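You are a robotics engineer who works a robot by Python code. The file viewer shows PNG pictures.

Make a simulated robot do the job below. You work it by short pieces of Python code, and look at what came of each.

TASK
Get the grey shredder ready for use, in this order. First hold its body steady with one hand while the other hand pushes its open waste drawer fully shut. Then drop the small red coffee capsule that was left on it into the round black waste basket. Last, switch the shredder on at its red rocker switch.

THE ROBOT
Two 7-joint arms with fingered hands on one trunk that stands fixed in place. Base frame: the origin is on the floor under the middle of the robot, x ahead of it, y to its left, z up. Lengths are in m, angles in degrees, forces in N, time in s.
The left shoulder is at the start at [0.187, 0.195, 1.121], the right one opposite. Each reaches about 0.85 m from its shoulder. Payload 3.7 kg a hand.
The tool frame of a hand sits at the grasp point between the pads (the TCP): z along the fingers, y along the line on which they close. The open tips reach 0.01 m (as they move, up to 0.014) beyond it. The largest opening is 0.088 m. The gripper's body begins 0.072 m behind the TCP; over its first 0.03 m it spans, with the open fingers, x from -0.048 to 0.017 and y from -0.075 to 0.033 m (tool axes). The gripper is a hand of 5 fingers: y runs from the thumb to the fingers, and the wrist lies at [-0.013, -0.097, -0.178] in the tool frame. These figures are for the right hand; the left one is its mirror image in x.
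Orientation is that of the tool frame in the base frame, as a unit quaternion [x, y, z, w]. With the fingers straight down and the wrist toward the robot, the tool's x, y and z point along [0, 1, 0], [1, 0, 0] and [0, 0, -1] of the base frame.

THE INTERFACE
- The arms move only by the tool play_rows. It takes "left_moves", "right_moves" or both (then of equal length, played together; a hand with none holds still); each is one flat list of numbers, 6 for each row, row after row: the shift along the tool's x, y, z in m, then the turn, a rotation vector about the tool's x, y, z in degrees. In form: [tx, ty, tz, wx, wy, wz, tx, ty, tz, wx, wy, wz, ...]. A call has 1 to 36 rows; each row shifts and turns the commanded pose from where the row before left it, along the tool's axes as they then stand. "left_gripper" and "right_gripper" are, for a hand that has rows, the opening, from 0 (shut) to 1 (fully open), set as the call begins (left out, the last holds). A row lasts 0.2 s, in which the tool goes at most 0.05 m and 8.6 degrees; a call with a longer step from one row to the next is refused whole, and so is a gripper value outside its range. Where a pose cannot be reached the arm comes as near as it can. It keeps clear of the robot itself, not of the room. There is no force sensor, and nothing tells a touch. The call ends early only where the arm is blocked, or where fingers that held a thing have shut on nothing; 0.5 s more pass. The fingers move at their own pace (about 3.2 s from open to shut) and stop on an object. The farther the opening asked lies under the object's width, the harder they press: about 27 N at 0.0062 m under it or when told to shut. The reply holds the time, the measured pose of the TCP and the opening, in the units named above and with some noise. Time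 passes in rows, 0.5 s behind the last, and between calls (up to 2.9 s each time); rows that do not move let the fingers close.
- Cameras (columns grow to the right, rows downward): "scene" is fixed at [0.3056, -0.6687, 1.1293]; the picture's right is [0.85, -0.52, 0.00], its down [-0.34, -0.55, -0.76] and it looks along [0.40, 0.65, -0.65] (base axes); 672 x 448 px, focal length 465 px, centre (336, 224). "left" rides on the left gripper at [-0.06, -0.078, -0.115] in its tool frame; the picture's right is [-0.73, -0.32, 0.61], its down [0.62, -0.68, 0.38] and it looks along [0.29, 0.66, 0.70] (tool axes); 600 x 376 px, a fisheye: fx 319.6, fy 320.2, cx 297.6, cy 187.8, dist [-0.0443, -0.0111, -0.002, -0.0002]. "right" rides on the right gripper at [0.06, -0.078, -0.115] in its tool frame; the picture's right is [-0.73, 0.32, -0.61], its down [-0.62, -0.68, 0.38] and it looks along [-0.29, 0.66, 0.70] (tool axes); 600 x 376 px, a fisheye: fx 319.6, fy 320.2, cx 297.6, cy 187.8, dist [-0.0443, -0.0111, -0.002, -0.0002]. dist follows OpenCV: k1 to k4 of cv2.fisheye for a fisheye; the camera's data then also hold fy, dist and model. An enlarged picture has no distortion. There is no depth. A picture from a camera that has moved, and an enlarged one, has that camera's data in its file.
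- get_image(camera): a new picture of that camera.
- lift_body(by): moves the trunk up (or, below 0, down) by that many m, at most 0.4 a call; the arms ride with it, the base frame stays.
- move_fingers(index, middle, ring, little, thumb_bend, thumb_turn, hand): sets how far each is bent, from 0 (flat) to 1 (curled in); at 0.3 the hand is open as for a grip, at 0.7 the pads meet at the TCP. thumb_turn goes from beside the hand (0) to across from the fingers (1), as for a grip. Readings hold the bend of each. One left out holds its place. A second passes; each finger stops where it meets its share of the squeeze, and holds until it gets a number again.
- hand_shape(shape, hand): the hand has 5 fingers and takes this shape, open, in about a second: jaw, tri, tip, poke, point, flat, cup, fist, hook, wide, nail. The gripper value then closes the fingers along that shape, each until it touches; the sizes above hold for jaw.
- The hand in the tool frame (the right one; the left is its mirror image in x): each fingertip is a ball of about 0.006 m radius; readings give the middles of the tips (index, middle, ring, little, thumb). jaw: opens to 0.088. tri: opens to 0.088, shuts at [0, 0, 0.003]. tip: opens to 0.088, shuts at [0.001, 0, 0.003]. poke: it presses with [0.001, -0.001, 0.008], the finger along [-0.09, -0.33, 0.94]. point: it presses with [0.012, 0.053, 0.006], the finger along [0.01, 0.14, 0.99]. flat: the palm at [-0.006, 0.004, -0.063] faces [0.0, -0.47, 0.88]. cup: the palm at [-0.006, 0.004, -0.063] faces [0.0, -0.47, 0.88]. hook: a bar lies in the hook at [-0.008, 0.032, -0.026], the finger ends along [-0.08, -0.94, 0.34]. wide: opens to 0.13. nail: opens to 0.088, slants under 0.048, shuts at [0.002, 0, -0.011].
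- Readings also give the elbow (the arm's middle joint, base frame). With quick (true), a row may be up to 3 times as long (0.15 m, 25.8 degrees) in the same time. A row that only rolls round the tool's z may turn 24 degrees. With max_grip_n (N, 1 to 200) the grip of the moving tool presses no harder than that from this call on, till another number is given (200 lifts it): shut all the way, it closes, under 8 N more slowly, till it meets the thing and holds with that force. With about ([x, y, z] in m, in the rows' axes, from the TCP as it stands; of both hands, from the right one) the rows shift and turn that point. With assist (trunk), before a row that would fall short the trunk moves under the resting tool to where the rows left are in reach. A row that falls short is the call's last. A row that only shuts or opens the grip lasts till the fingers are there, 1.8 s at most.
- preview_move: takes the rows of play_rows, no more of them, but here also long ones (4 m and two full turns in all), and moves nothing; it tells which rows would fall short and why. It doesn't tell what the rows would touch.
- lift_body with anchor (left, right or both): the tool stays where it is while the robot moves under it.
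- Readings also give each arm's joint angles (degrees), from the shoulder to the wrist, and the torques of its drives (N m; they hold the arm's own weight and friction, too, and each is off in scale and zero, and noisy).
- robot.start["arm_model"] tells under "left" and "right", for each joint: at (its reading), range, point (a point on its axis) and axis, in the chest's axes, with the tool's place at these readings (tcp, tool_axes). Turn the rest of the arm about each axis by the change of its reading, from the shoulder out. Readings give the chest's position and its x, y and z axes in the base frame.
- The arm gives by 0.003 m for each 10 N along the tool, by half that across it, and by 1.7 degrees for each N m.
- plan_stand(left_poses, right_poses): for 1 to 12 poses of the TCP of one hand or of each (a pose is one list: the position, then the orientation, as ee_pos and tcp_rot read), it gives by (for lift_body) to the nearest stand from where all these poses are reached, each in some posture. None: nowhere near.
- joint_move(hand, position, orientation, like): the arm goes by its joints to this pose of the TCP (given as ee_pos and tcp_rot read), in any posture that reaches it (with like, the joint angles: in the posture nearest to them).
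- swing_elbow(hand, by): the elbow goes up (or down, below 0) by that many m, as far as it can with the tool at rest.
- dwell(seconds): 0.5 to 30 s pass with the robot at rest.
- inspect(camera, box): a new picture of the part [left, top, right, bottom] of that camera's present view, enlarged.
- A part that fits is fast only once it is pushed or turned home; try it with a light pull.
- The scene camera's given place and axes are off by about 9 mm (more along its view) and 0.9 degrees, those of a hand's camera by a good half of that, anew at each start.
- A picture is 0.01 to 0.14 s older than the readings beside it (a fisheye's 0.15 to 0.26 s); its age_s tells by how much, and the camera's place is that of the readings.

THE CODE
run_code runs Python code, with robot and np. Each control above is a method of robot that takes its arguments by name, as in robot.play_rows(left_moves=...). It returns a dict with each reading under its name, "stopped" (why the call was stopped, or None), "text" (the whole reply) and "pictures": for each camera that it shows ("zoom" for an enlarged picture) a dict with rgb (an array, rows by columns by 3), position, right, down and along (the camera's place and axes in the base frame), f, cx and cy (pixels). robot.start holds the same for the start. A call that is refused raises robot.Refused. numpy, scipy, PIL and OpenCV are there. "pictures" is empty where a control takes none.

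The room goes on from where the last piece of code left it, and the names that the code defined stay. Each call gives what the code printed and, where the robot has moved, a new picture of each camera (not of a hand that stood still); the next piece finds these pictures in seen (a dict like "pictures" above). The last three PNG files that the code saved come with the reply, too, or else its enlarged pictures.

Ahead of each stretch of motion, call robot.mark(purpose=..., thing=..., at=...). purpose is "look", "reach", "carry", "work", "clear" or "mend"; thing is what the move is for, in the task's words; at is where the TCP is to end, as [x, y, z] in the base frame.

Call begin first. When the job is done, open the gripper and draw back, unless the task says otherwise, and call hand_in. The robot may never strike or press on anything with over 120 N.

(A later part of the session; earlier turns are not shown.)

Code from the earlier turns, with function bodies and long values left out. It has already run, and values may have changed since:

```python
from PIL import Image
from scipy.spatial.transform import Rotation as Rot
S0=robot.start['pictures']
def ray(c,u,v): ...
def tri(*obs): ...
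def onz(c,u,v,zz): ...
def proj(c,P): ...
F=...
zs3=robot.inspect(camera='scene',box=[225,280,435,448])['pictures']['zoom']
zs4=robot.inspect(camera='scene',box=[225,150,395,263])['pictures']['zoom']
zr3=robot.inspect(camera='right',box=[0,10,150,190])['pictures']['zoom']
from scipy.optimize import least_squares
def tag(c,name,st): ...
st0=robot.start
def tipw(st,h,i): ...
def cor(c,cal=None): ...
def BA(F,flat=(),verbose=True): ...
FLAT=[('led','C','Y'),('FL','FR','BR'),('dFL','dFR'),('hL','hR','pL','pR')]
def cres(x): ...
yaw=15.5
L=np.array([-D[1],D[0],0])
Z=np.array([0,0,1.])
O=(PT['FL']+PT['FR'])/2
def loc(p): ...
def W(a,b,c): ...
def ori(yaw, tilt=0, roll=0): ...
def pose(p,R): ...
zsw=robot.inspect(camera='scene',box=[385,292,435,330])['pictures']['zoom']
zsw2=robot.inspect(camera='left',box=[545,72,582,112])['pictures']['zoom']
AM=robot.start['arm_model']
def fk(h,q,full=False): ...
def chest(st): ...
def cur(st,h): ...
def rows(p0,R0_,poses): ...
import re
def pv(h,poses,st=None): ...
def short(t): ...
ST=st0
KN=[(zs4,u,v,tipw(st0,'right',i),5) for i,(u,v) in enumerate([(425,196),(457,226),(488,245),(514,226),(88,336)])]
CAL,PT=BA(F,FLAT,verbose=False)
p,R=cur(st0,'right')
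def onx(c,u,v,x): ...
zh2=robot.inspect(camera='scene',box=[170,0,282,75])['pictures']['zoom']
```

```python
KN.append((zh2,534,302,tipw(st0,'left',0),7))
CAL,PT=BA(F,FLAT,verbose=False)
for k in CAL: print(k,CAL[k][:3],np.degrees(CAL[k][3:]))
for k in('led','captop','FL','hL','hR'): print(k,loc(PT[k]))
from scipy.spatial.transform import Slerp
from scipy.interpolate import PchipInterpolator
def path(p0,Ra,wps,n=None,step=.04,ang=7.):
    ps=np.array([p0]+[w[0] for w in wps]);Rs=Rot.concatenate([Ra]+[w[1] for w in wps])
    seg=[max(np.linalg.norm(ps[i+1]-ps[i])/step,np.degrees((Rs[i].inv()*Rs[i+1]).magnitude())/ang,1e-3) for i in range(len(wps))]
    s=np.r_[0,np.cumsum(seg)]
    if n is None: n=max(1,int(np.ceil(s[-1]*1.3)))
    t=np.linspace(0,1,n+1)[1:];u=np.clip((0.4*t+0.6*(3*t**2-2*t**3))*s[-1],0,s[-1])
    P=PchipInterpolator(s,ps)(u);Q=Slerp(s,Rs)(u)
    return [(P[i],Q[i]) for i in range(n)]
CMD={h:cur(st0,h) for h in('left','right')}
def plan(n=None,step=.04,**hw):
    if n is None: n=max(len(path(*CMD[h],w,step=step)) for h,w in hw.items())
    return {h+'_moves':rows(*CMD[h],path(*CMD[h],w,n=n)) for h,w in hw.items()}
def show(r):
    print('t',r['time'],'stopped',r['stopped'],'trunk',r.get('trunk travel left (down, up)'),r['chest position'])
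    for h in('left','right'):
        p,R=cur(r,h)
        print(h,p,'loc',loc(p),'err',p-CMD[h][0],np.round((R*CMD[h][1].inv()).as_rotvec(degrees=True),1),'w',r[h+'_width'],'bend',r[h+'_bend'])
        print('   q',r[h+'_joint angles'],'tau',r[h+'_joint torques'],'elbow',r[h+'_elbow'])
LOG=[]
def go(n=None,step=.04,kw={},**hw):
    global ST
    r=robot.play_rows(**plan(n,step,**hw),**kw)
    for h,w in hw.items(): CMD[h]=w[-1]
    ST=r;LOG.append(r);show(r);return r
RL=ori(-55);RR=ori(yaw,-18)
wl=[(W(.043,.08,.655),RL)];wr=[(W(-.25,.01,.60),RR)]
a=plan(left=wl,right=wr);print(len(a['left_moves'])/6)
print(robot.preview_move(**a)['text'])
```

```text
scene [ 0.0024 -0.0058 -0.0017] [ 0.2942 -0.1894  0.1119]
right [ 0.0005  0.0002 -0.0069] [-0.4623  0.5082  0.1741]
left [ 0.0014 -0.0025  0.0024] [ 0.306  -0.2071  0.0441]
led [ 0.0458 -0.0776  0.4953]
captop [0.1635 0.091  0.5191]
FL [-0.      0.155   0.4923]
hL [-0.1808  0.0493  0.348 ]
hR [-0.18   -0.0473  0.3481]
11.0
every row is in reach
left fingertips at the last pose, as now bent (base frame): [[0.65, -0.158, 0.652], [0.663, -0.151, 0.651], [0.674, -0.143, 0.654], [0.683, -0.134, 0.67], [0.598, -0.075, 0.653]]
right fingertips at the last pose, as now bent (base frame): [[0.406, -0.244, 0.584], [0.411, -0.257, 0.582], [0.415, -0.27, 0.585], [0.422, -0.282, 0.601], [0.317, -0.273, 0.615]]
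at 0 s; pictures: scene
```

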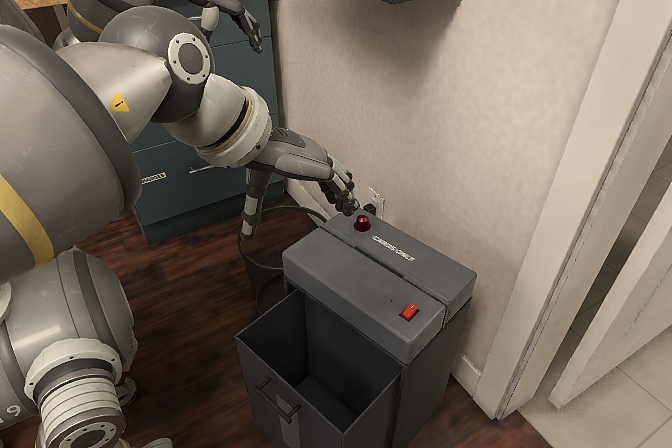

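```python
print('teal cabinet foot',onz(cor(S0['scene']),149,245,0),onz(cor(zr3),165,370,0))
robot.mark(purpose='reach',thing='grey shredder body (left hand) and its waste drawer (right hand)',at=[float(x) for x in W(.043,.08,.50)])
r=go(left=wl,right=wr,kw=dict(right_gripper=0.0))
def grab(r):
    return {k:tag(c,k,r) for k,c in r['pictures'].items()}
S1=grab(r)
def zoom(cam,box):
    return tag(robot.inspect(camera=cam,box=[int(round(b)) for b in box])['pictures']['zoom'],cam,ST)
def zat(cam,P,half=40):
    c=tag(robot.get_image(camera=cam)['pictures'][cam],cam,ST)
    u,v=proj(cor(c),P)[0];Hh,Ww=c['rgb'].shape[:2];hx=half*(1.5 if cam=='scene' else 1)
    return zoom(cam,[max(0,u-hx),max(0,v-half),min(Ww,u+hx),min(Hh,v+half)])
```

```text
teal cabinet foot [0.3761 0.7092 0.    ] [0.9058 0.7012 0.    ]
t 2.7 stopped None trunk [-0.145, 0.271] [0.169, -0.0008, 1.1301]
left [ 0.6276 -0.1162  0.656 ] loc [0.0433 0.0795 0.656 ] err [ 0.0004 -0.0004  0.001 ] [ 0.1 -0.3 -0.2] w 0.0879 bend [0.3, 0.3, 0.3, 0.3, 0.3, 0.97]
   q [57.7, 4.3, -52.8, 77.5, 29.9, -56.5, -6.7] tau [13.03, -3.08, 2.6, 6.47, -0.02, 0.46, 0.01] elbow [0.373, 0.1969, 0.8412]
right [ 0.3645 -0.2602  0.6028] loc [-0.2487  0.011   0.6028] err [0.001  0.0013 0.0028] [-0.1 -0.2 -0.2] w 0.0159 bend [0.65, 0.64, 0.65, 0.66, 0.61, 1.0]
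   q [-4.5, 48.7, -16.9, 122.5, 19.9, -55.9, 24.4] tau [-0.18, 7.61, 3.47, 5.65, 0.01, 0.32, 0.02] elbow [0.0905, -0.4388, 0.9132]
at 3 s; pictures: scene, right, left
```

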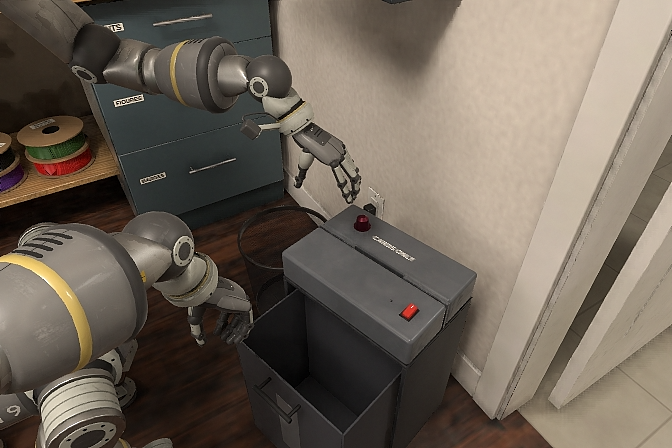

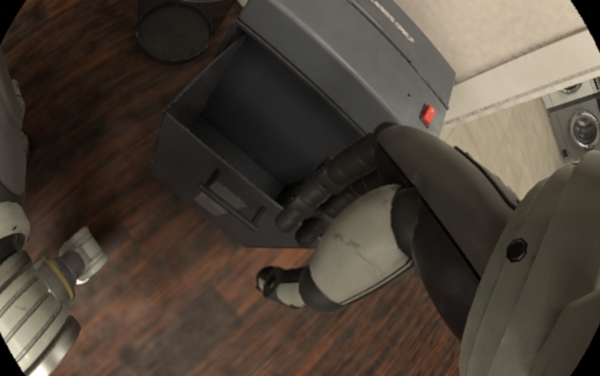

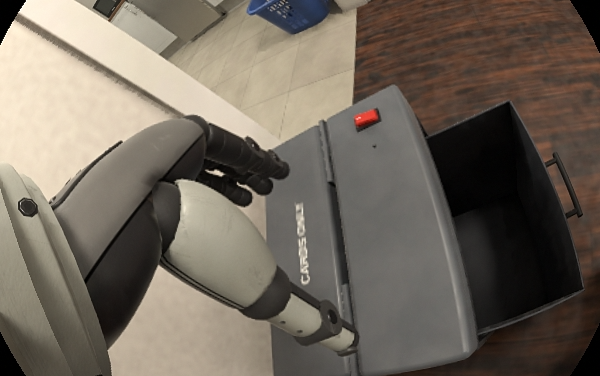

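```python
a1=zoom('left',[335,95,405,165])
a2=zoom('right',[385,75,450,140])
a3=zoom('right',[150,95,290,245])
for c,ks in((a1,('led','mark')),(a2,('led','mark')),(a3,('dFL','hL','hR','pL','pR')),(S1['left'],('dFL','dFR','hL','hR'))):
    print({k:proj(cor(c),PT[k])[0].round(1) for k in ks})
```

```text
Traceback (most recent call last):
  File "code15", line 5, in <module>
    for c,ks in((a1,('led','mark')),(a2,('led','mark')),(a3,('dFL','hL','hR','pL','pR')),(S1['left'],('dFL','dFR','hL','hR'))):
                                                                                          ~~^^^^^^^^
KeyError: 'left'
at 3 s; pictures: 154_zoom.png, 155_zoom.png, 156_zoom.png
```

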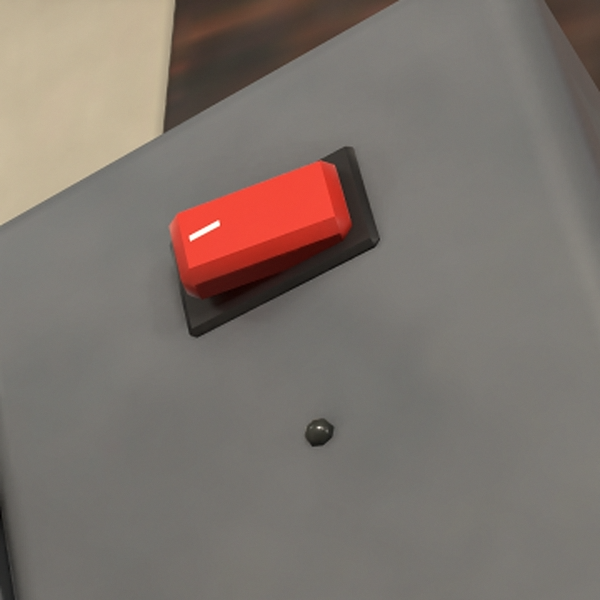

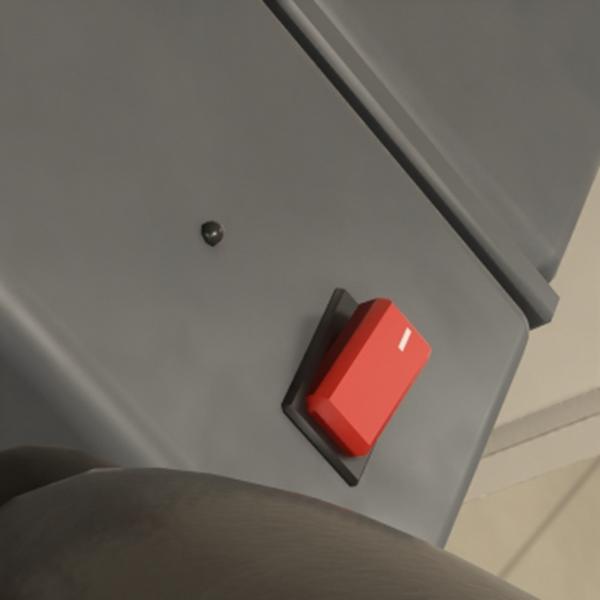

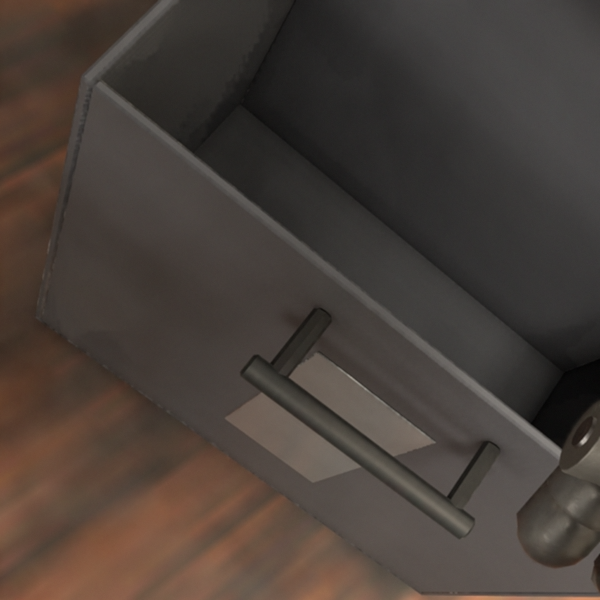

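```python
S1={k:tag(c,k,ST) for k,c in seen.items() if k!='zoom'}
print(S1.keys())
for c,ks in((a1,('led','mark')),(a2,('led','mark')),(a3,('dFL','hL','hR','pL','pR'))):
    print({k:proj(cor(c),PT[k])[0].round(1) for k in ks})
tag(zsw,'scene',st0);tag(zsw2,'left',st0)
F['led']+=[(a1,319.5,432.5),(a2,212,233)]
F['mark']+=[(a1,204.5,231),(a2,404.5,339)]
F['dFL']+=[(a3,84,79)]
F['hL']+=[(a3,250,367)];F['hR']+=[(a3,467,527)]
F['pL']+=[(a3,322,315)];F['pR']+=[(a3,492,448)]
CAL,PT=BA(F,FLAT,verbose=True)
for k,p in PT.items(): print(k,loc(p))
```

```text
dict_keys(['scene', 'right', 'left'])
{'led': array([295.3, 421.6]), 'mark': array([184.4, 221.9])}
{'led': array([225.2, 235.6]), 'mark': array([415.4, 343.6])}
{'dFL': array([97.8, 82.4]), 'hL': array([256.5, 369.2]), 'hR': array([475.1, 530.2]), 'pL': array([330.1, 319.5]), 'pR': array([498.5, 452.5])}
cost 24.09409137093627 160 72
scene [ 0.0018 -0.0072  0.0001] [ 0.3315  0.0155 -0.0112]
right [-0.0001  0.0009 -0.0076] [-0.1981  0.7588  0.2655]
left [ 0.0038 -0.0019  0.0015] [ 0.3796 -0.0223  0.2229]
led [ 0.6725 -0.266   0.4911] [0.0013 0.0009 0.0019] [[-0.2, 0.7], [-0.0, -0.0], [0.4, 0.4], [-0.7, -0.6], [-0.4, -1.8]]
mark [ 0.6898 -0.3025  0.5007] [0.0014 0.0009 0.0019] [[-0.3, -0.2], [-0.0, -0.5], [0.2, 1.3], [0.7, 0.2], [-0.2, -1.1]]
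captop [ 0.7421 -0.0707  0.5159] [0.0017 0.001  0.0022] [[0.4, -0.1], [0.1, 0.4], [-0.5, -0.3]]
C [ 0.7444 -0.1168  0.4912] [0.0021 0.0015 0.0023] [[0.7, 0.1], [-0.1, 0.9], [-0.1, 0.2]]
Y [ 0.7699 -0.2039  0.4911] [0.0022 0.0015 0.0022] [[0.9, -0.6], [0.2, 0.3], [-1.7, 0.3]]
FL [ 0.5661 -0.0519  0.4888] [0.0014 0.0012 0.0025] [[1.1, -0.8], [0.6, 1.3], [-1.2, -1.8]]
FR [ 0.6486 -0.3507  0.4889] [0.0017 0.0015 0.0024] [[-1.0, 0.8], [-0.3, -0.6], [0.8, 0.0]]
BR [ 0.8498 -0.2944  0.4889] [0.0027 0.0017 0.0025] [[0.6, 0.3], [-0.0, 0.7], [0.1, -0.4]]
slotL [ 0.697  -0.1137  0.4884] [0.0023 0.0014 0.0035] [[-0.6, -0.6], [0.1, -0.6], [0.6, 2.4]]
slotR [ 0.7295 -0.2307  0.4894] [0.0023 0.0015 0.0032] [[-0.5, 0.5], [-0.2, -0.4], [0.4, -0.7]]
dFL [ 0.4258 -0.1035  0.3745] [0.0011 0.0009 0.0024] [[-1.0, 0.6], [-0.3, 0.5], [-0.9, 0.2], [1.9, 0.4]]
dFR [ 0.5009 -0.3778  0.3738] [0.0012 0.0011 0.0023] [[0.1, -0.7], [-0.4, 0.3], [0.3, 0.1]]
hL [ 0.4183 -0.2027  0.3434] [0.0011 0.0009 0.0025] [[1.3, -0.2], [-0.2, -0.5], [0.2, 1.3], [-1.0, -0.3]]
hR [ 0.4448 -0.296   0.3432] [0.0011 0.0009 0.0024] [[-1.1, 0.4], [0.9, 0.2], [-0.2, -1.1], [0.3, 0.2]]
pL [ 0.4503 -0.203   0.3431] [0.0012 0.0009 0.0026] [[-0.1, -0.4], [-0.1, -0.8], [-0.0, 0.8]]
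pR [ 0.4711 -0.2797  0.3432] [0.0013 0.0009 0.0025] [[0.0, -0.3], [0.6, -0.9], [-0.4, 0.8]]
screw [0.9375 0.145  0.3548] [0.0079 0.0073 0.0091] [[-0.4, 0.8], [0.2, -0.4]]
cab [ 0.7916 -0.0551  0.9213] [0.0032 0.0014 0.0017] [[0.3, -0.2], [0.4, 0.3]]
led [ 0.0466 -0.0769  0.4911]
mark [ 0.0535 -0.1167  0.5007]
captop [0.1657 0.0927 0.5159]
C [0.1557 0.0477 0.4912]
Y [ 0.157  -0.0431  0.4911]
FL [0.0013 0.1579 0.4888]
FR [ 0.0008 -0.1521  0.4889]
BR [ 0.2098 -0.1516  0.4889]
slotL [0.1109 0.0633 0.4884]
slotR [ 0.1109 -0.0582  0.4894]
dFL [-0.1478  0.1456  0.3745]
dFR [-0.1487 -0.1388  0.3738]
hL [-0.1815  0.0521  0.3434]
hR [-0.1809 -0.0449  0.3432]
pL [-0.1508  0.0433  0.3431]
pR [-0.1512 -0.0362  0.3432]
screw [0.4117 0.2484 0.3548]
cab [0.2177 0.0945 0.9213]
at 3 s; pictures: none, as the robot has not moved
```

```python
r=robot.lift_body(by=-0.11);ST=r;LOG.append(r)
for h in CMD: CMD[h]=(CMD[h][0]-0.11*Z,CMD[h][1])
show(r);print(r['text'])
```

```text
t 4.7 stopped None trunk [-0.06, 0.355] [0.2378, 0.0, 1.0434]
left [ 0.6277 -0.1158  0.5704] loc [0.0435 0.0798 0.5704] err [ 0.0005 -0.      0.0254] [ 0.  -0.1 -0.1] w 0.0879 bend [0.3, 0.3, 0.3, 0.3, 0.3, 0.97]
   q [64.1, 6.3, -51.3, 92.2, 21.6, -63.0, -3.0] tau [10.25, -4.0, 1.72, 6.22, 0.16, 0.47, -0.03] elbow [0.3848, 0.2066, 0.7257]
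right [ 0.364  -0.2598  0.5164] loc [-0.2491  0.0115  0.5164] err [0.0005 0.0017 0.0264] [ 0.  -0.2 -0.3] w 0.0002 bend [0.7, 0.71, 0.71, 0.71, 0.7, 1.0]
   q [-3.7, 48.2, -11.1, 128.0, 13.2, -50.8, 26.4] tau [-1.7, 5.37, 2.2, 5.2, -0.13, 0.36, -0.07] elbow [0.1047, -0.4386, 0.8536]
time: 4.7
left_ee_pos: [0.6277, -0.1158, 0.5704]
left_tcp_rot: [0.954, 0.3, 0.001, 0.0]
left_width: 0.0879
left_shape: jaw
left_bend: [0.3, 0.3, 0.3, 0.3, 0.3, 0.97]
left_fingertips: [[-0.0048, 0.0495, 0.0014], [0.0092, 0.0501, 0.0036], [0.0237, 0.0505, -0.0001], [0.0364, 0.048, -0.0159], [-0.0005, -0.0499, 0.0017]]
left_joint angles: [64.1, 6.3, -51.3, 92.2, 21.6, -63.0, -3.0]
left_joint torques: [10.25, -4.0, 1.72, 6.22, 0.16, 0.47, -0.03]
left_elbow: [0.3848, 0.2066, 0.7257]
right_ee_pos: [0.364, -0.2598, 0.5164]
right_tcp_rot: [0.6, 0.785, -0.123, -0.094]
right_width: 0.0002
right_shape: jaw
right_bend: [0.7, 0.71, 0.71, 0.71, 0.7, 1.0]
right_fingertips: [[0.0049, 0.0023, 0.0038], [-0.0089, 0.0021, 0.0036], [-0.023, 0.0035, -0.0002], [-0.0366, 0.0038, -0.0101], [-0.0002, -0.0055, 0.0023]]
right_joint angles: [-3.7, 48.2, -11.1, 128.0, 13.2, -50.8, 26.4]
right_joint torques: [-1.7, 5.37, 2.2, 5.2, -0.13, 0.36, -0.07]
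right_elbow: [0.1047, -0.4386, 0.8536]
right hand out of reach, approached as far as the arm can: row 1 (row 1: the arm would meet the robot's body; short by 0.025 m and 0.0 degrees)
trunk travel left (down, up): [-0.06, 0.355]
chest position: [0.2378, 0.0, 1.0434]
chest axes: [[0.7216, 0.0, -0.6923], [0.0, 1.0, -0.0001], [0.6923, 0.0001, 0.7216]]
at 5 s; pictures: scene, right, left
```

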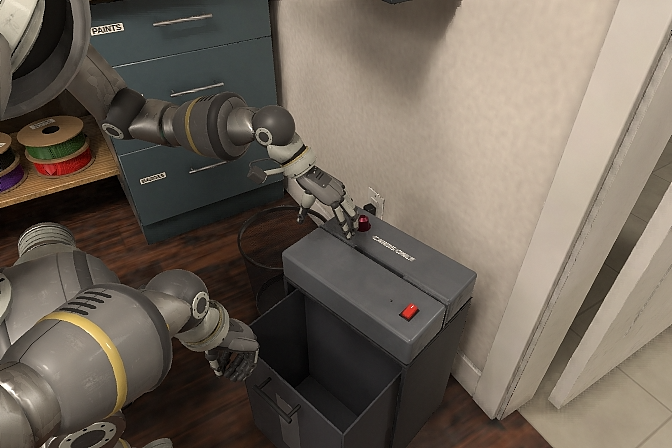

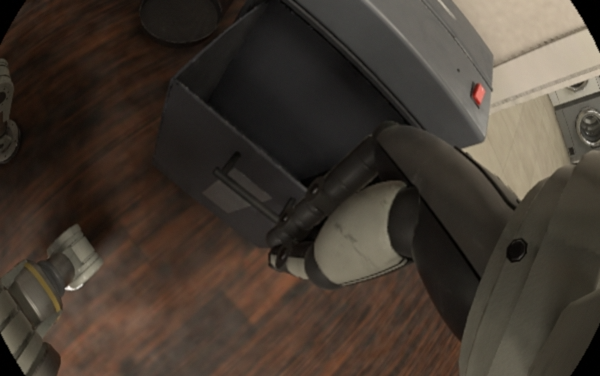

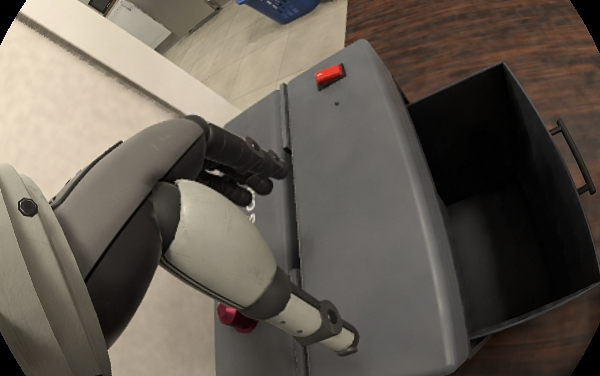

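```python
S2={k:tag(c,k,ST) for k,c in seen.items() if k!='zoom'}
for h in CMD: CMD[h]=cur(ST,h)
for yw in (15.5,25,35):
  for t in (-30,-24,-18,-12):
    out=[]
    for a in(-.26,-.25):
        w=[(W(a,.012,.42),ori(yw,t)),(W(a,.012,.31),ori(yw,t)),(W(-.075,.012,.30),ori(yaw,-5))]
        out.append(short(pv('right',w)))
    print(yw,t,out)
print(pv('left',[(W(.043,.08,.49),RL),(W(.166,.093,.56),ori(-35)),(W(.166,.093,.505),ori(-35)),(np.array([.68,.19,.55]),ori(-10)),(np.array([.68,.19,.32]),ori(-10))]))
print(pv('right',[(W(.053,-.117,.56),ori(yaw)),(W(.053,-.117,.50),ori(yaw))]))
```

```text
15.5 -30 ['ok', 'ok']
15.5 -24 ['ok', 'ok']
15.5 -18 [('1', "ot's body", '0.011'), 'ok']
15.5 -12 [('1', "ot's body", '0.027'), ('1', "ot's body", '0.021')]
25 -30 ['ok', 'ok']
25 -24 ['ok', 'ok']
25 -18 [('1', "ot's body", '0.02'), ('1', "ot's body", '0.005')]
25 -12 [('1', "ot's body", '0.029'), ('1', "ot's body", '0.026')]
35 -30 ['ok', 'ok']
35 -24 [('1', "ot's body", '0.008'), 'ok']
35 -18 [('1', "ot's body", '0.025'), ('1', "ot's body", '0.016')]
35 -12 [('1', "ot's body", '0.03'), ('1', "ot's body", '0.029')]
every row is in reach
every row is in reach
at 7 s; pictures: scene
```

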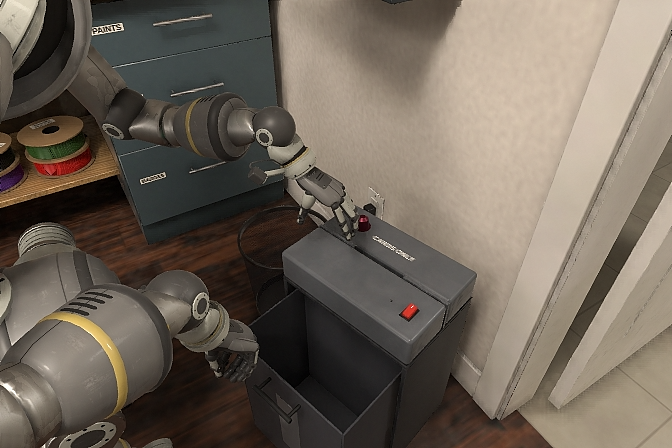

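```python
CT=np.array([-.009,.037,-.046])
def kn(a,t,b=.0035,zz=.343):
    R=ori(yaw,t);return (W(a,b,zz)-R.apply(CT),R)
print(loc(kn(-.203,-22)[0]))
wr=[kn(-.203,-22,zz=.50),kn(-.203,-22)]
n=10
pr=path(*CMD['right'],wr,n=n)
zsq=[.562,.548,.533,.520,.511,.505,.502,.4995,.4975,.496]
pl=[(W(.043,.08,v),RL) for v in zsq]
def play(left=None,right=None,preview=False,**kw):
    global ST
    hw={h:w for h,w in(('left',left),('right',right)) if w}
    a={h+'_moves':rows(*CMD[h],w) for h,w in hw.items()}
    if preview: return robot.preview_move(**a)['text'].split('\n')[0]
    r=robot.play_rows(**a,**kw)
    for h,w in hw.items(): CMD[h]=w[-1]
    ST=r;LOG.append(r);show(r)
    for l in r['text'].split('\n'):
        if not re.match(r'(time|left_|right_|trunk travel|chest)',l): print('!!',l)
    return r
t=play(pl,pr,preview=True);print(t)
if 'every row' in t:
    robot.mark(purpose='reach',thing='grey shredder body (left hand) and its waste drawer (right hand)',at=[float(x) for x in pl[-1][0]])
    r=play(pl,pr);print(r['left_fingertips'])
```

```text
[-0.2545  0.0125  0.3142]
every row is in reach
t 9.7 stopped None trunk [-0.06, 0.355] [0.2378, 0.0, 1.0433]
left [ 0.626  -0.1158  0.4993] loc [0.0419 0.0803 0.4993] err [-0.0012 -0.      0.0033] [-0.2 -0.4  0.1] w 0.0869 bend [0.3, 0.31, 0.3, 0.3, 0.3, 0.97]
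   q [62.3, 4.7, -52.4, 79.2, 21.6, -50.0, -7.2] tau [8.32, -2.72, 0.94, 4.94, 0.0, 0.08, 0.03] elbow [0.3725, 0.1972, 0.7211]
right [ 0.3575 -0.2608  0.3136] loc [-0.2556  0.0123  0.3136] err [-0.001  -0.0005 -0.0006] [-0.   0.3  0.2] w 0.0002 bend [0.7, 0.71, 0.71, 0.71, 0.68, 1.0]
   q [19.8, 31.2, -27.8, 80.1, 13.9, -30.6, 13.7] tau [-1.35, 5.44, 1.76, 4.22, -0.1, 0.23, 0.01] elbow [0.1579, -0.3571, 0.7545]
!! left joints allow a turn about the tool's z of: [90.0, -70.0]
!! right joints allow a turn about the tool's z of: [0.0, -30.0]
[[-0.0048, 0.0495, 0.0014], [0.0086, 0.0496, 0.0032], [0.0237, 0.0505, -0.0001], [0.0364, 0.048, -0.0159], [-0.0005, -0.0499, 0.0017]]
at 10 s; pictures: scene, right, left
```

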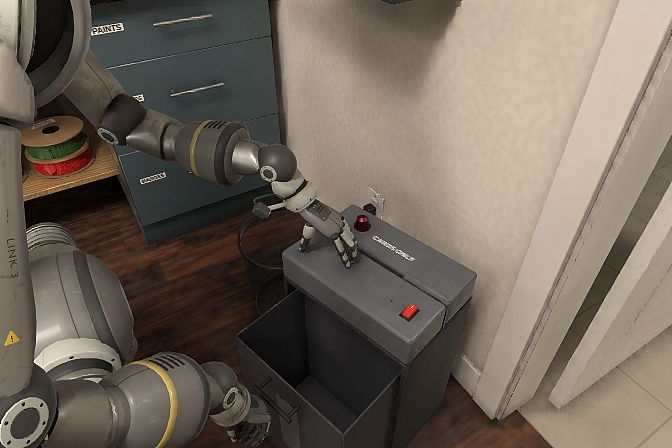

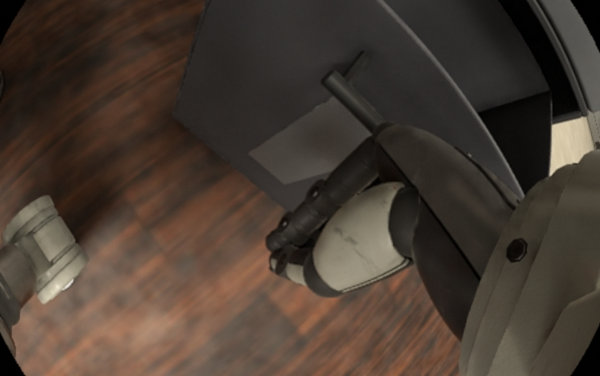

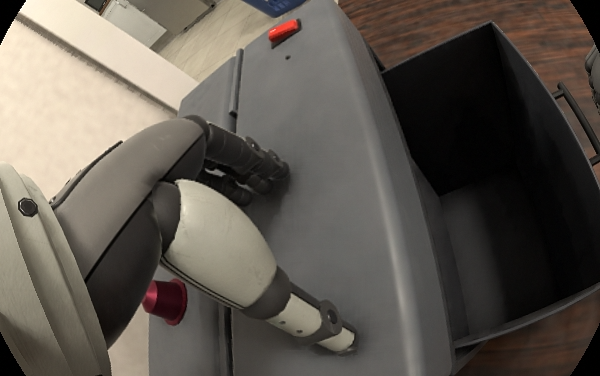

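```python
S3={k:tag(c,k,ST) for k,c in seen.items() if k!='zoom'}
b1=zoom('scene',[205,370,322,448])
b2=zoom('left',[130,268,200,338])
b3=zoom('scene',[270,195,400,282])
print(proj(cor(b1),PT['hL']),proj(cor(b1),PT['hR']),proj(cor(S3['right']),PT['hL']),proj(cor(b2),PT['captop']),proj(cor(b3),PT['captop']))
```

```text
[[282.4696  95.7809]] [[489.3353 293.1081]] [[335.6506  71.1169]] [[181.8342 218.7024]] [[476.707 115.059]]
at 10 s; pictures: 189_zoom.png, 190_zoom.png, 191_zoom.png
```

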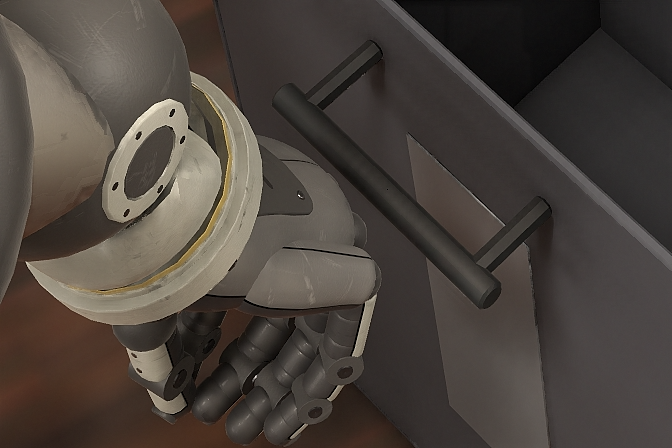

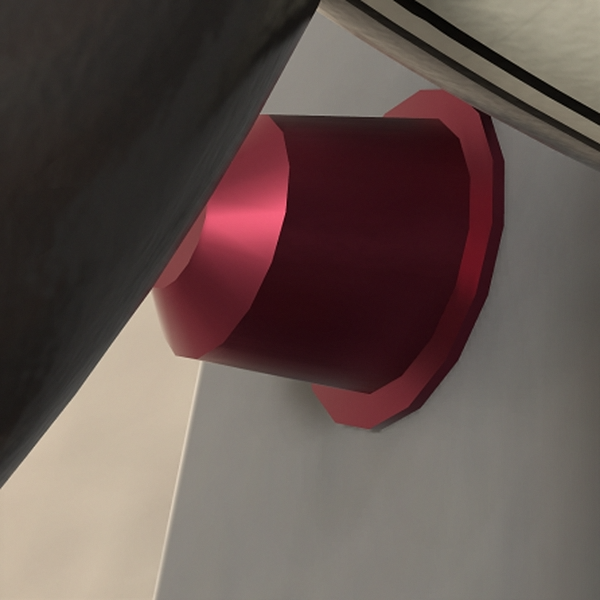

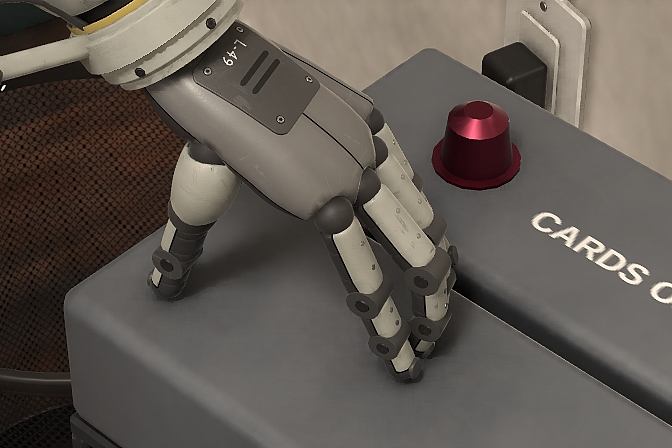

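```python
def force(st,h):
    p,R=cur(st,h);e=R.inv().apply(p-CMD[h][0]);return R.apply(e*[6667,6667,3333])
robot.mark(purpose='work',thing='waste drawer, with the shredder body held steady',at=[float(x) for x in kn(-.042,-10)[0]])
pl=[(W(.043,.08,v),RL) for v in [.4935,.491,.491,.491,.491,.491,.491]]
pr=[kn(a,t) for a,t in [(-.201,-22),(-.197,-22),(-.191,-21.5),(-.184,-21),(-.176,-20),(-.168,-19),(-.160,-18)]]
t=play(pl,pr,preview=True);print(t)
if 'every row' in t:
    r=play(pl,pr);print(r['left_fingertips'],force(r,'left'),force(r,'right'))
    c1=zoom('scene',[220,180,500,448])
    c2=zoom('scene',[385,292,435,330])
```

```text
every row is in reach
t 11.6 stopped None trunk [-0.06, 0.355] [0.2365, 0.0016, 1.0435]
left [ 0.6267 -0.116   0.499 ] loc [0.0425 0.0799 0.499 ] err [-0.0005 -0.0002  0.008 ] [-1.  -0.8 -0.1] w 0.0878 bend [0.3, 0.3, 0.3, 0.3, 0.29, 0.97]
   q [62.0, 4.8, -52.4, 79.0, 21.6, -48.8, -7.5] tau [7.17, -1.83, 0.41, 1.76, -0.1, -0.67, -0.07] elbow [0.3769, 0.1987, 0.7161]
right [ 0.3995 -0.2487  0.3102] loc [-0.2119  0.0127  0.3102] err [-0.0025 -0.0004 -0.0005] [ 0.   0.3 -0. ] w 0.0002 bend [0.7, 0.72, 0.71, 0.71, 0.68, 1.0]
   q [24.4, 29.1, -28.3, 76.8, 14.3, -28.3, 12.5] tau [1.55, 4.0, 1.7, 4.76, -0.01, 0.63, -0.03] elbow [0.1765, -0.342, 0.7387]
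!! left joints allow a turn about the tool's z of: [90.0, -70.0]
!! right joints allow a turn about the tool's z of: [0.0, -20.0]
[[-0.0048, 0.0495, 0.0014], [0.0086, 0.0505, 0.0032], [0.0237, 0.0505, -0.0001], [0.0364, 0.048, -0.0159], [-0.0005, -0.0499, 0.0017]] [-2.766  -2.0385 26.6683] [-15.2984  -2.6052   0.7211]
at 12 s; pictures: scene, right, 194_zoom.png, 195_zoom.png
```

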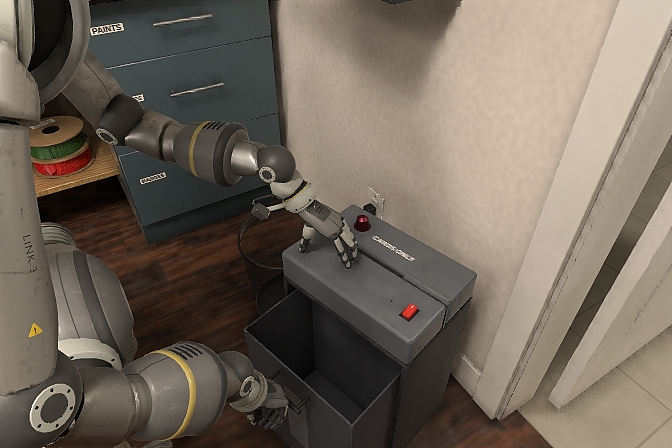

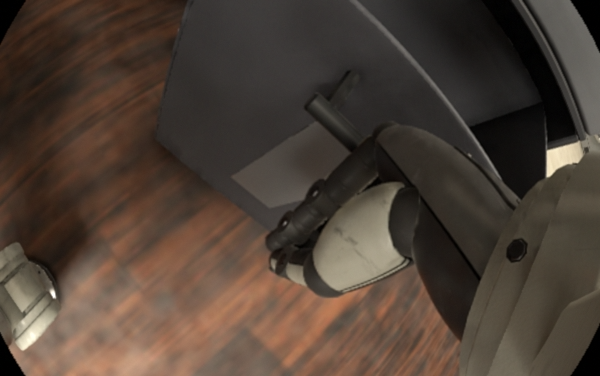

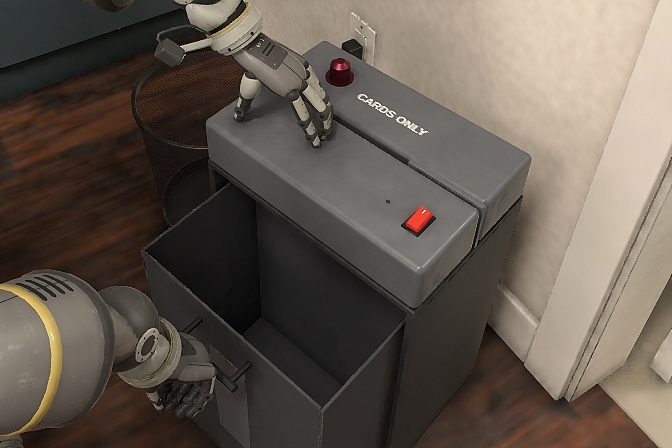

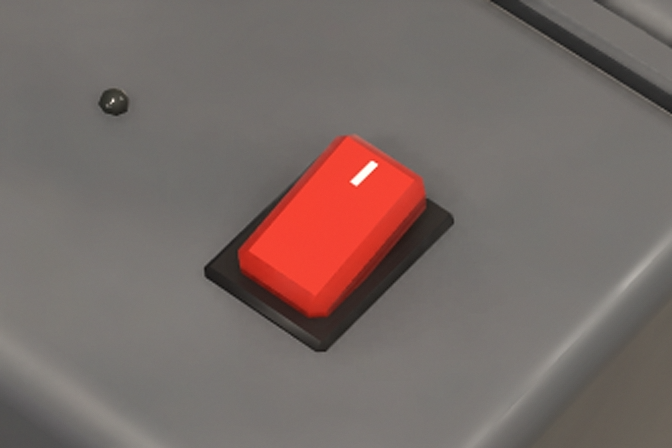

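```python
print(loc(onz(cor(c1),142,251,.3742)),loc(onz(cor(c1),322,409,.3742)))
n=13
tt=np.linspace(0,1,n+1)[1:];u=0.5*tt+0.5*(3*tt**2-2*tt**3)
pr=[kn(-.160+.108*v,-18+8*v) for v in u]
t=play(None,pr,preview=True);print(t)
if 'every row' in t:
    r=play(None,pr);print(force(r,'left'),force(r,'right'))
    c1=zoom('scene',[220,180,500,448])
    c2=zoom('scene',[360,340,440,420])
```

```text
[-0.1258  0.1456  0.3742] [-0.125  -0.1375  0.3742]
every row is in reach
t 14.7 stopped None trunk [-0.06, 0.355] [0.2366, 0.0015, 1.0435]
left [ 0.6264 -0.1168  0.4986] loc [0.042  0.0792 0.4986] err [-0.0008 -0.001   0.0076] [-1.  -0.8 -0.1] w 0.0799 bend [0.3, 0.3, 0.3, 0.3, 0.38, 0.97]
   q [62.1, 4.7, -52.4, 79.0, 21.7, -48.9, -7.5] tau [5.74, -0.35, 0.53, 2.01, -0.15, -0.71, -0.05] elbow [0.3769, 0.1987, 0.7161]
right [ 0.51   -0.2185  0.3052] loc [-0.0974  0.0123  0.3052] err [-0.0009 -0.0004  0.0011] [-0.  -0.1 -0.2] w 0.0002 bend [0.7, 0.72, 0.71, 0.71, 0.7, 1.0]
   q [37.7, 23.2, -30.8, 65.1, 16.4, -22.5, 9.1] tau [5.3, 4.44, 2.33, 5.46, 0.06, 0.68, 0.02] elbow [0.2422, -0.3107, 0.7169]
!! right joints allow a turn about the tool's z of: [10.0, -20.0]
[-4.7847 -7.3494 25.3654] [-6.1845 -3.0334  4.2241]
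at 15 s; pictures: scene, right, left, 199_zoom.png, 200_zoom.png
```

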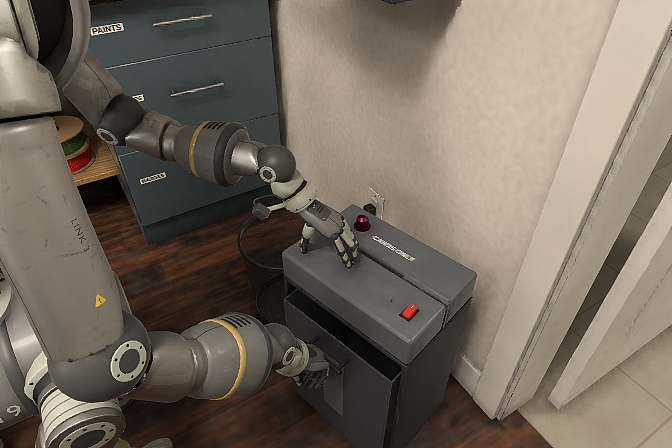

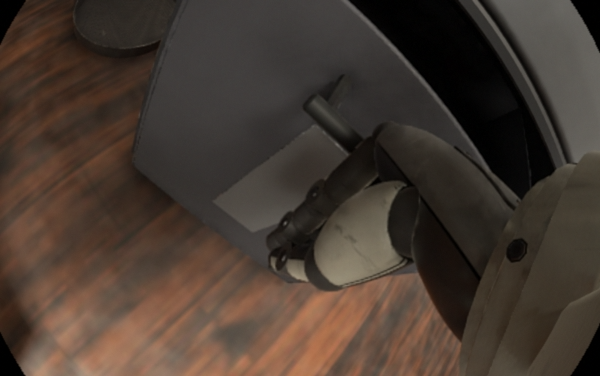

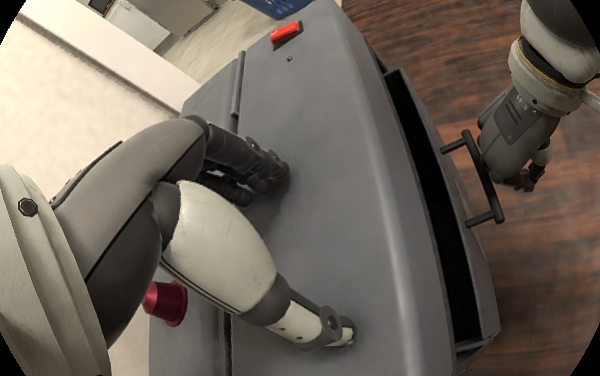

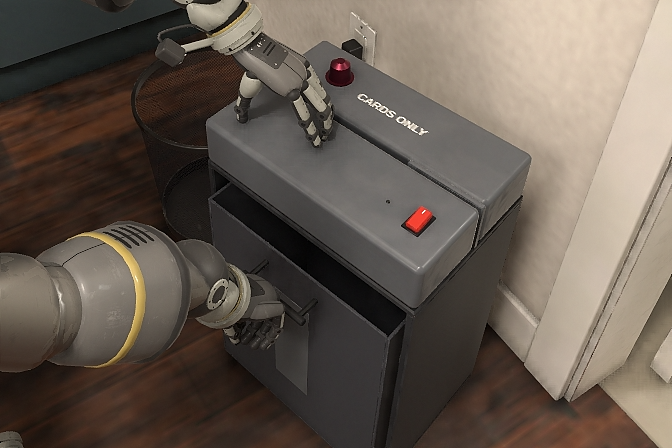

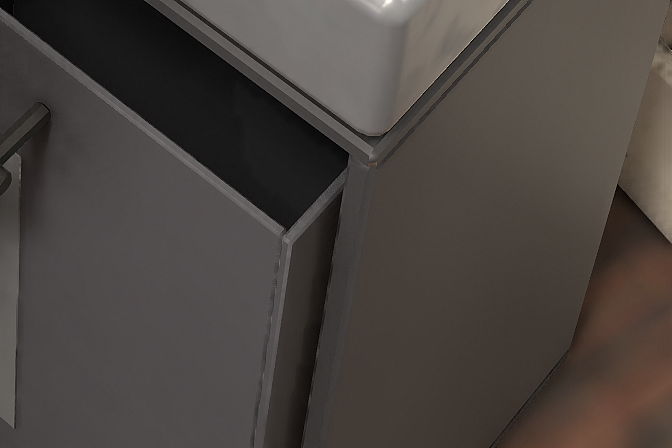

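```python
q=loc(onz(cor(c2),286,236,.3742));print('drawer corner',q)
def onb(c,u,v,b):
    o,d=ray(cor(c),u,v);return loc(o+d*(b-(o-O)@L)/(d@L))
print('body corner',[onb(c2,372,166,b) for b in(-.153,-.156,-.159)])
pr=[kn(a,-10) for a in(-.048,-.044,-.040,-.037,-.035,-.033)]
r=play(None,pr);print(force(r,'left'),force(r,'right'))
c1=zoom('scene',[220,180,500,448])
c2=zoom('scene',[360,340,440,420])
c3=zoom('left',[350,35,440,125])
```

```text
drawer corner [-0.0186 -0.1378  0.3742]
body corner [array([ 0.0016, -0.153 ,  0.4072]), array([-0.0041, -0.156 ,  0.417 ]), array([-0.0097, -0.159 ,  0.4267])]
t 18.4 stopped None trunk [-0.06, 0.355] [0.2367, 0.0015, 1.0434]
left [ 0.6264 -0.1173  0.4984] loc [0.0418 0.0787 0.4984] err [-0.0008 -0.0015  0.0074] [-0.7 -0.7 -0.1] w 0.0798 bend [0.3, 0.3, 0.3, 0.3, 0.38, 0.97]
   q [62.2, 4.6, -52.4, 78.8, 21.7, -49.1, -7.5] tau [5.5, 0.45, 0.2, 1.81, -0.23, -0.82, -0.08] elbow [0.3749, 0.1982, 0.7193]
right [ 0.5267 -0.2153  0.3031] loc [-0.0804  0.0109  0.3031] err [-0.0025 -0.0023 -0.001 ] [ 0.  -0.  -0.1] w 0.0002 bend [0.7, 0.71, 0.71, 0.71, 0.7, 1.0]
   q [40.9, 22.2, -32.0, 62.3, 17.7, -23.0, 8.3] tau [4.55, 4.2, 2.18, 4.75, 0.0, 0.58, 0.01] elbow [0.2611, -0.3057, 0.7136]
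!! right joints allow a turn about the tool's z of: [10.0, -10.0]
[ -4.8234 -10.5776  24.7062] [-15.5649 -15.181   -1.8188]
at 19 s; pictures: scene, right, 203_zoom.png, 204_zoom.png, 205_zoom.png
```

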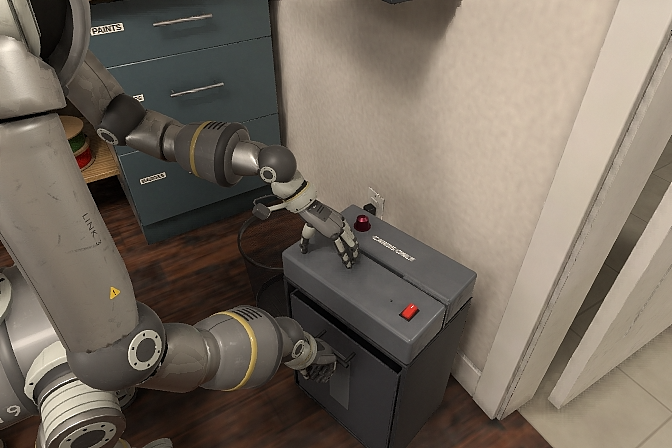

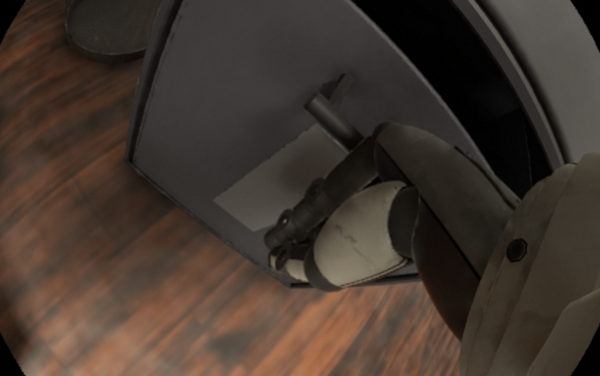

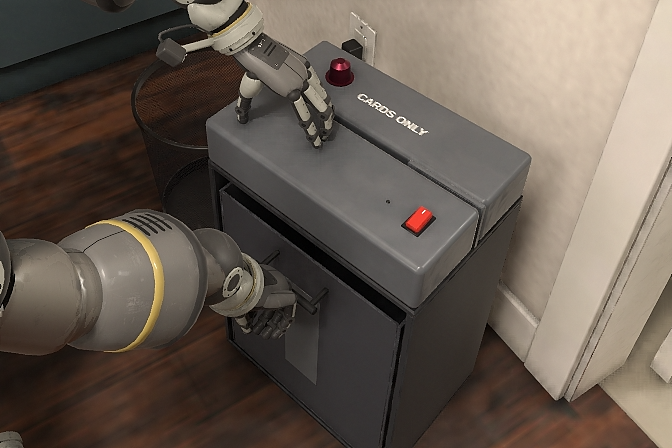

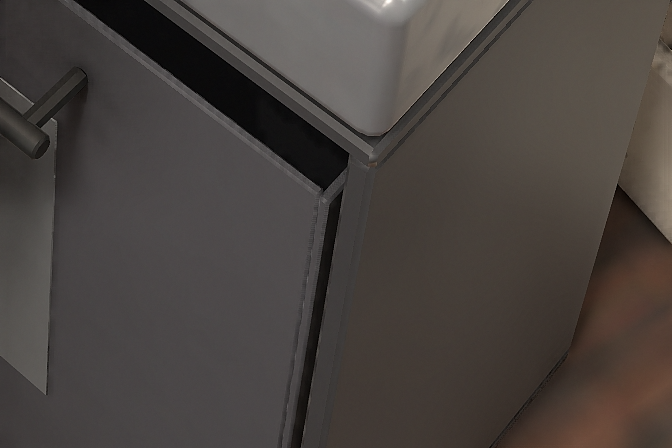

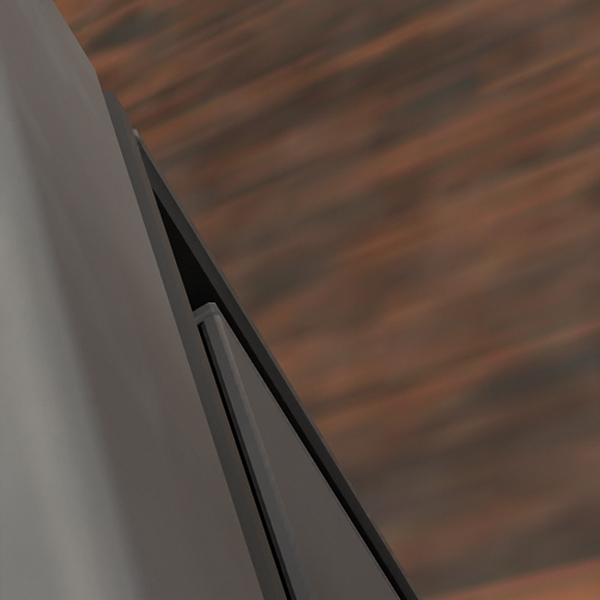

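```python
print('drawer corner',loc(onz(cor(c2),324,198,.3742)))
pr=[kn(a,-10) for a in(-.031,-.029,-.027)]
r=play(None,pr);print(force(r,'left'),force(r,'right'))
c2=zoom('scene',[360,340,440,420])
c3=zoom('left',[350,35,440,125])
```

```text
drawer corner [ 0.0006 -0.1385  0.3742]
t 21.8 stopped None trunk [-0.06, 0.355] [0.2365, 0.0015, 1.0435]
left [ 0.6265 -0.1171  0.4987] loc [0.042  0.0789 0.4987] err [-0.0007 -0.0013  0.0077] [-0.9 -0.9 -0.1] w 0.0796 bend [0.3, 0.3, 0.3, 0.3, 0.38, 0.97]
   q [62.1, 4.6, -52.3, 78.9, 21.6, -48.9, -7.4] tau [5.7, -0.03, 0.43, 2.65, -0.12, -0.87, 0.01] elbow [0.3728, 0.1958, 0.7193]
right [ 0.5301 -0.214   0.3023] loc [-0.0768  0.0113  0.3023] err [-0.0048 -0.0026 -0.0018] [-0.1 -0.5 -0.2] w 0.0002 bend [0.7, 0.72, 0.71, 0.71, 0.7, 1.0]
   q [40.9, 21.9, -31.6, 61.9, 17.2, -22.3, 8.4] tau [10.01, 2.19, 3.15, 6.97, -0.02, 1.47, 0.05] elbow [0.2631, -0.3016, 0.7145]
!! right joints allow a turn about the tool's z of: [10.0, -10.0]
[-4.0647 -9.3394 25.714 ] [-30.8715 -17.0146  -3.3156]
at 22 s; pictures: scene, 208_zoom.png, 209_zoom.png
```

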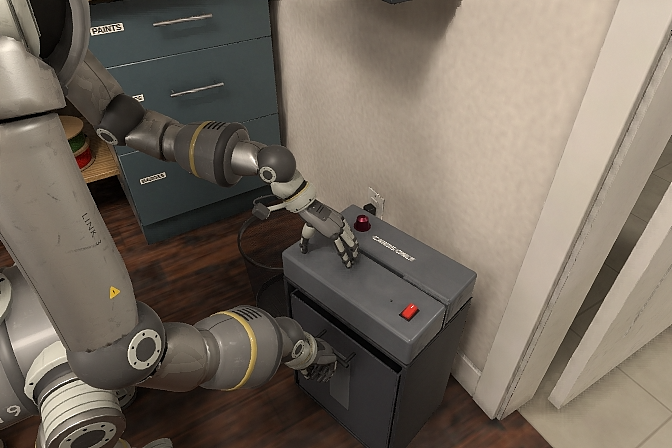

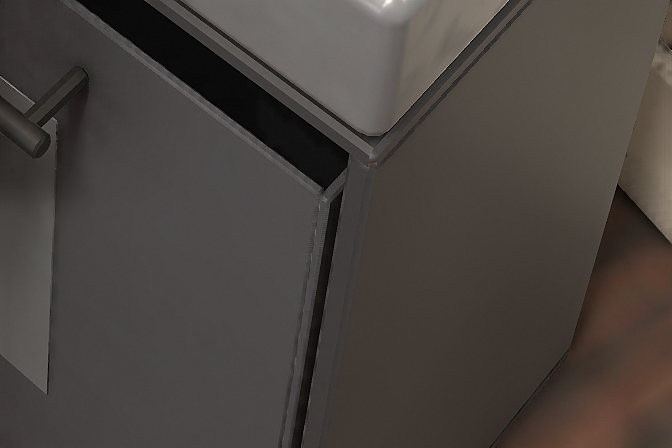

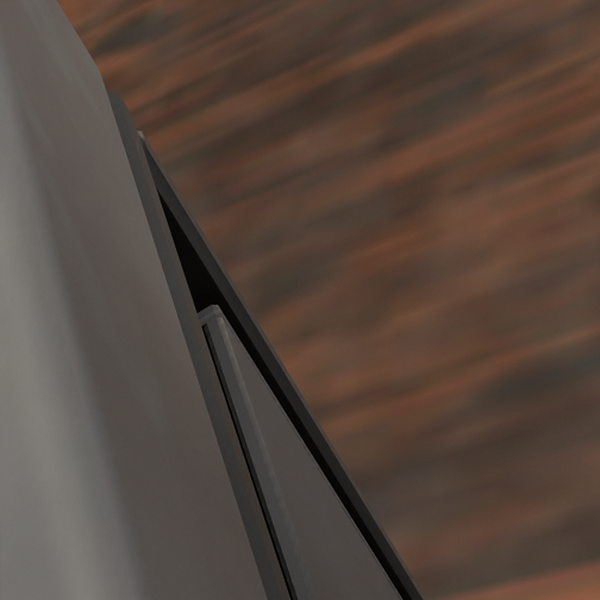

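```python
print('drawer back inner edge at start',onb(zs3,282,252,.1415),onb(zs3,270,50,.1415))
def T(*o):
    p,e=tri(*[(cor(c),u,v) for c,u,v in o]);return loc(p),np.round(e,4)
print('drawer corner',T((c2,324,199),(c3,219,307)))
print('body wall corner',T((c2,370,168),(c3,142,132)))
c4=zoom('right',[105,100,195,215])
c5=zoom('scene',[275,260,335,320])
# capsule base from the close left view and the scene
for c,pts in((b2,[(316,395),(333,424),(378,428),(413,404),(476,290),(492,200),(486,120),(445,90),(415,93)]),(b3,[(432,160),(447,181),(480,189),(512,178),(521,156)])):
    q=np.array([loc(onz(cor(c),u,v,.492))[:2] for u,v in pts])
    s=least_squares(lambda x:np.linalg.norm(q-x[:2],axis=1)-x[2],[.165,.09,.018]);print(s.x,s.fun.round(4))
```

```text
drawer back inner edge at start [0.0339 0.1415 0.0302] [0.0366 0.1415 0.332 ]
drawer corner (array([-0.0009, -0.1387,  0.3746]), array([0.0008, 0.0008]))
body wall corner (array([-0.0029, -0.1537,  0.41  ]), array([0.0017, 0.0017]))
[0.164  0.094  0.0182] [-0.0003  0.0002  0.0001  0.0002 -0.0002 -0.0004  0.0005 -0.0002  0.0001]
[0.1666 0.0925 0.0183] [-0.0001  0.0001  0.0001 -0.0002  0.0001]
at 24 s; pictures: 211_zoom.png, 212_zoom.png
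```

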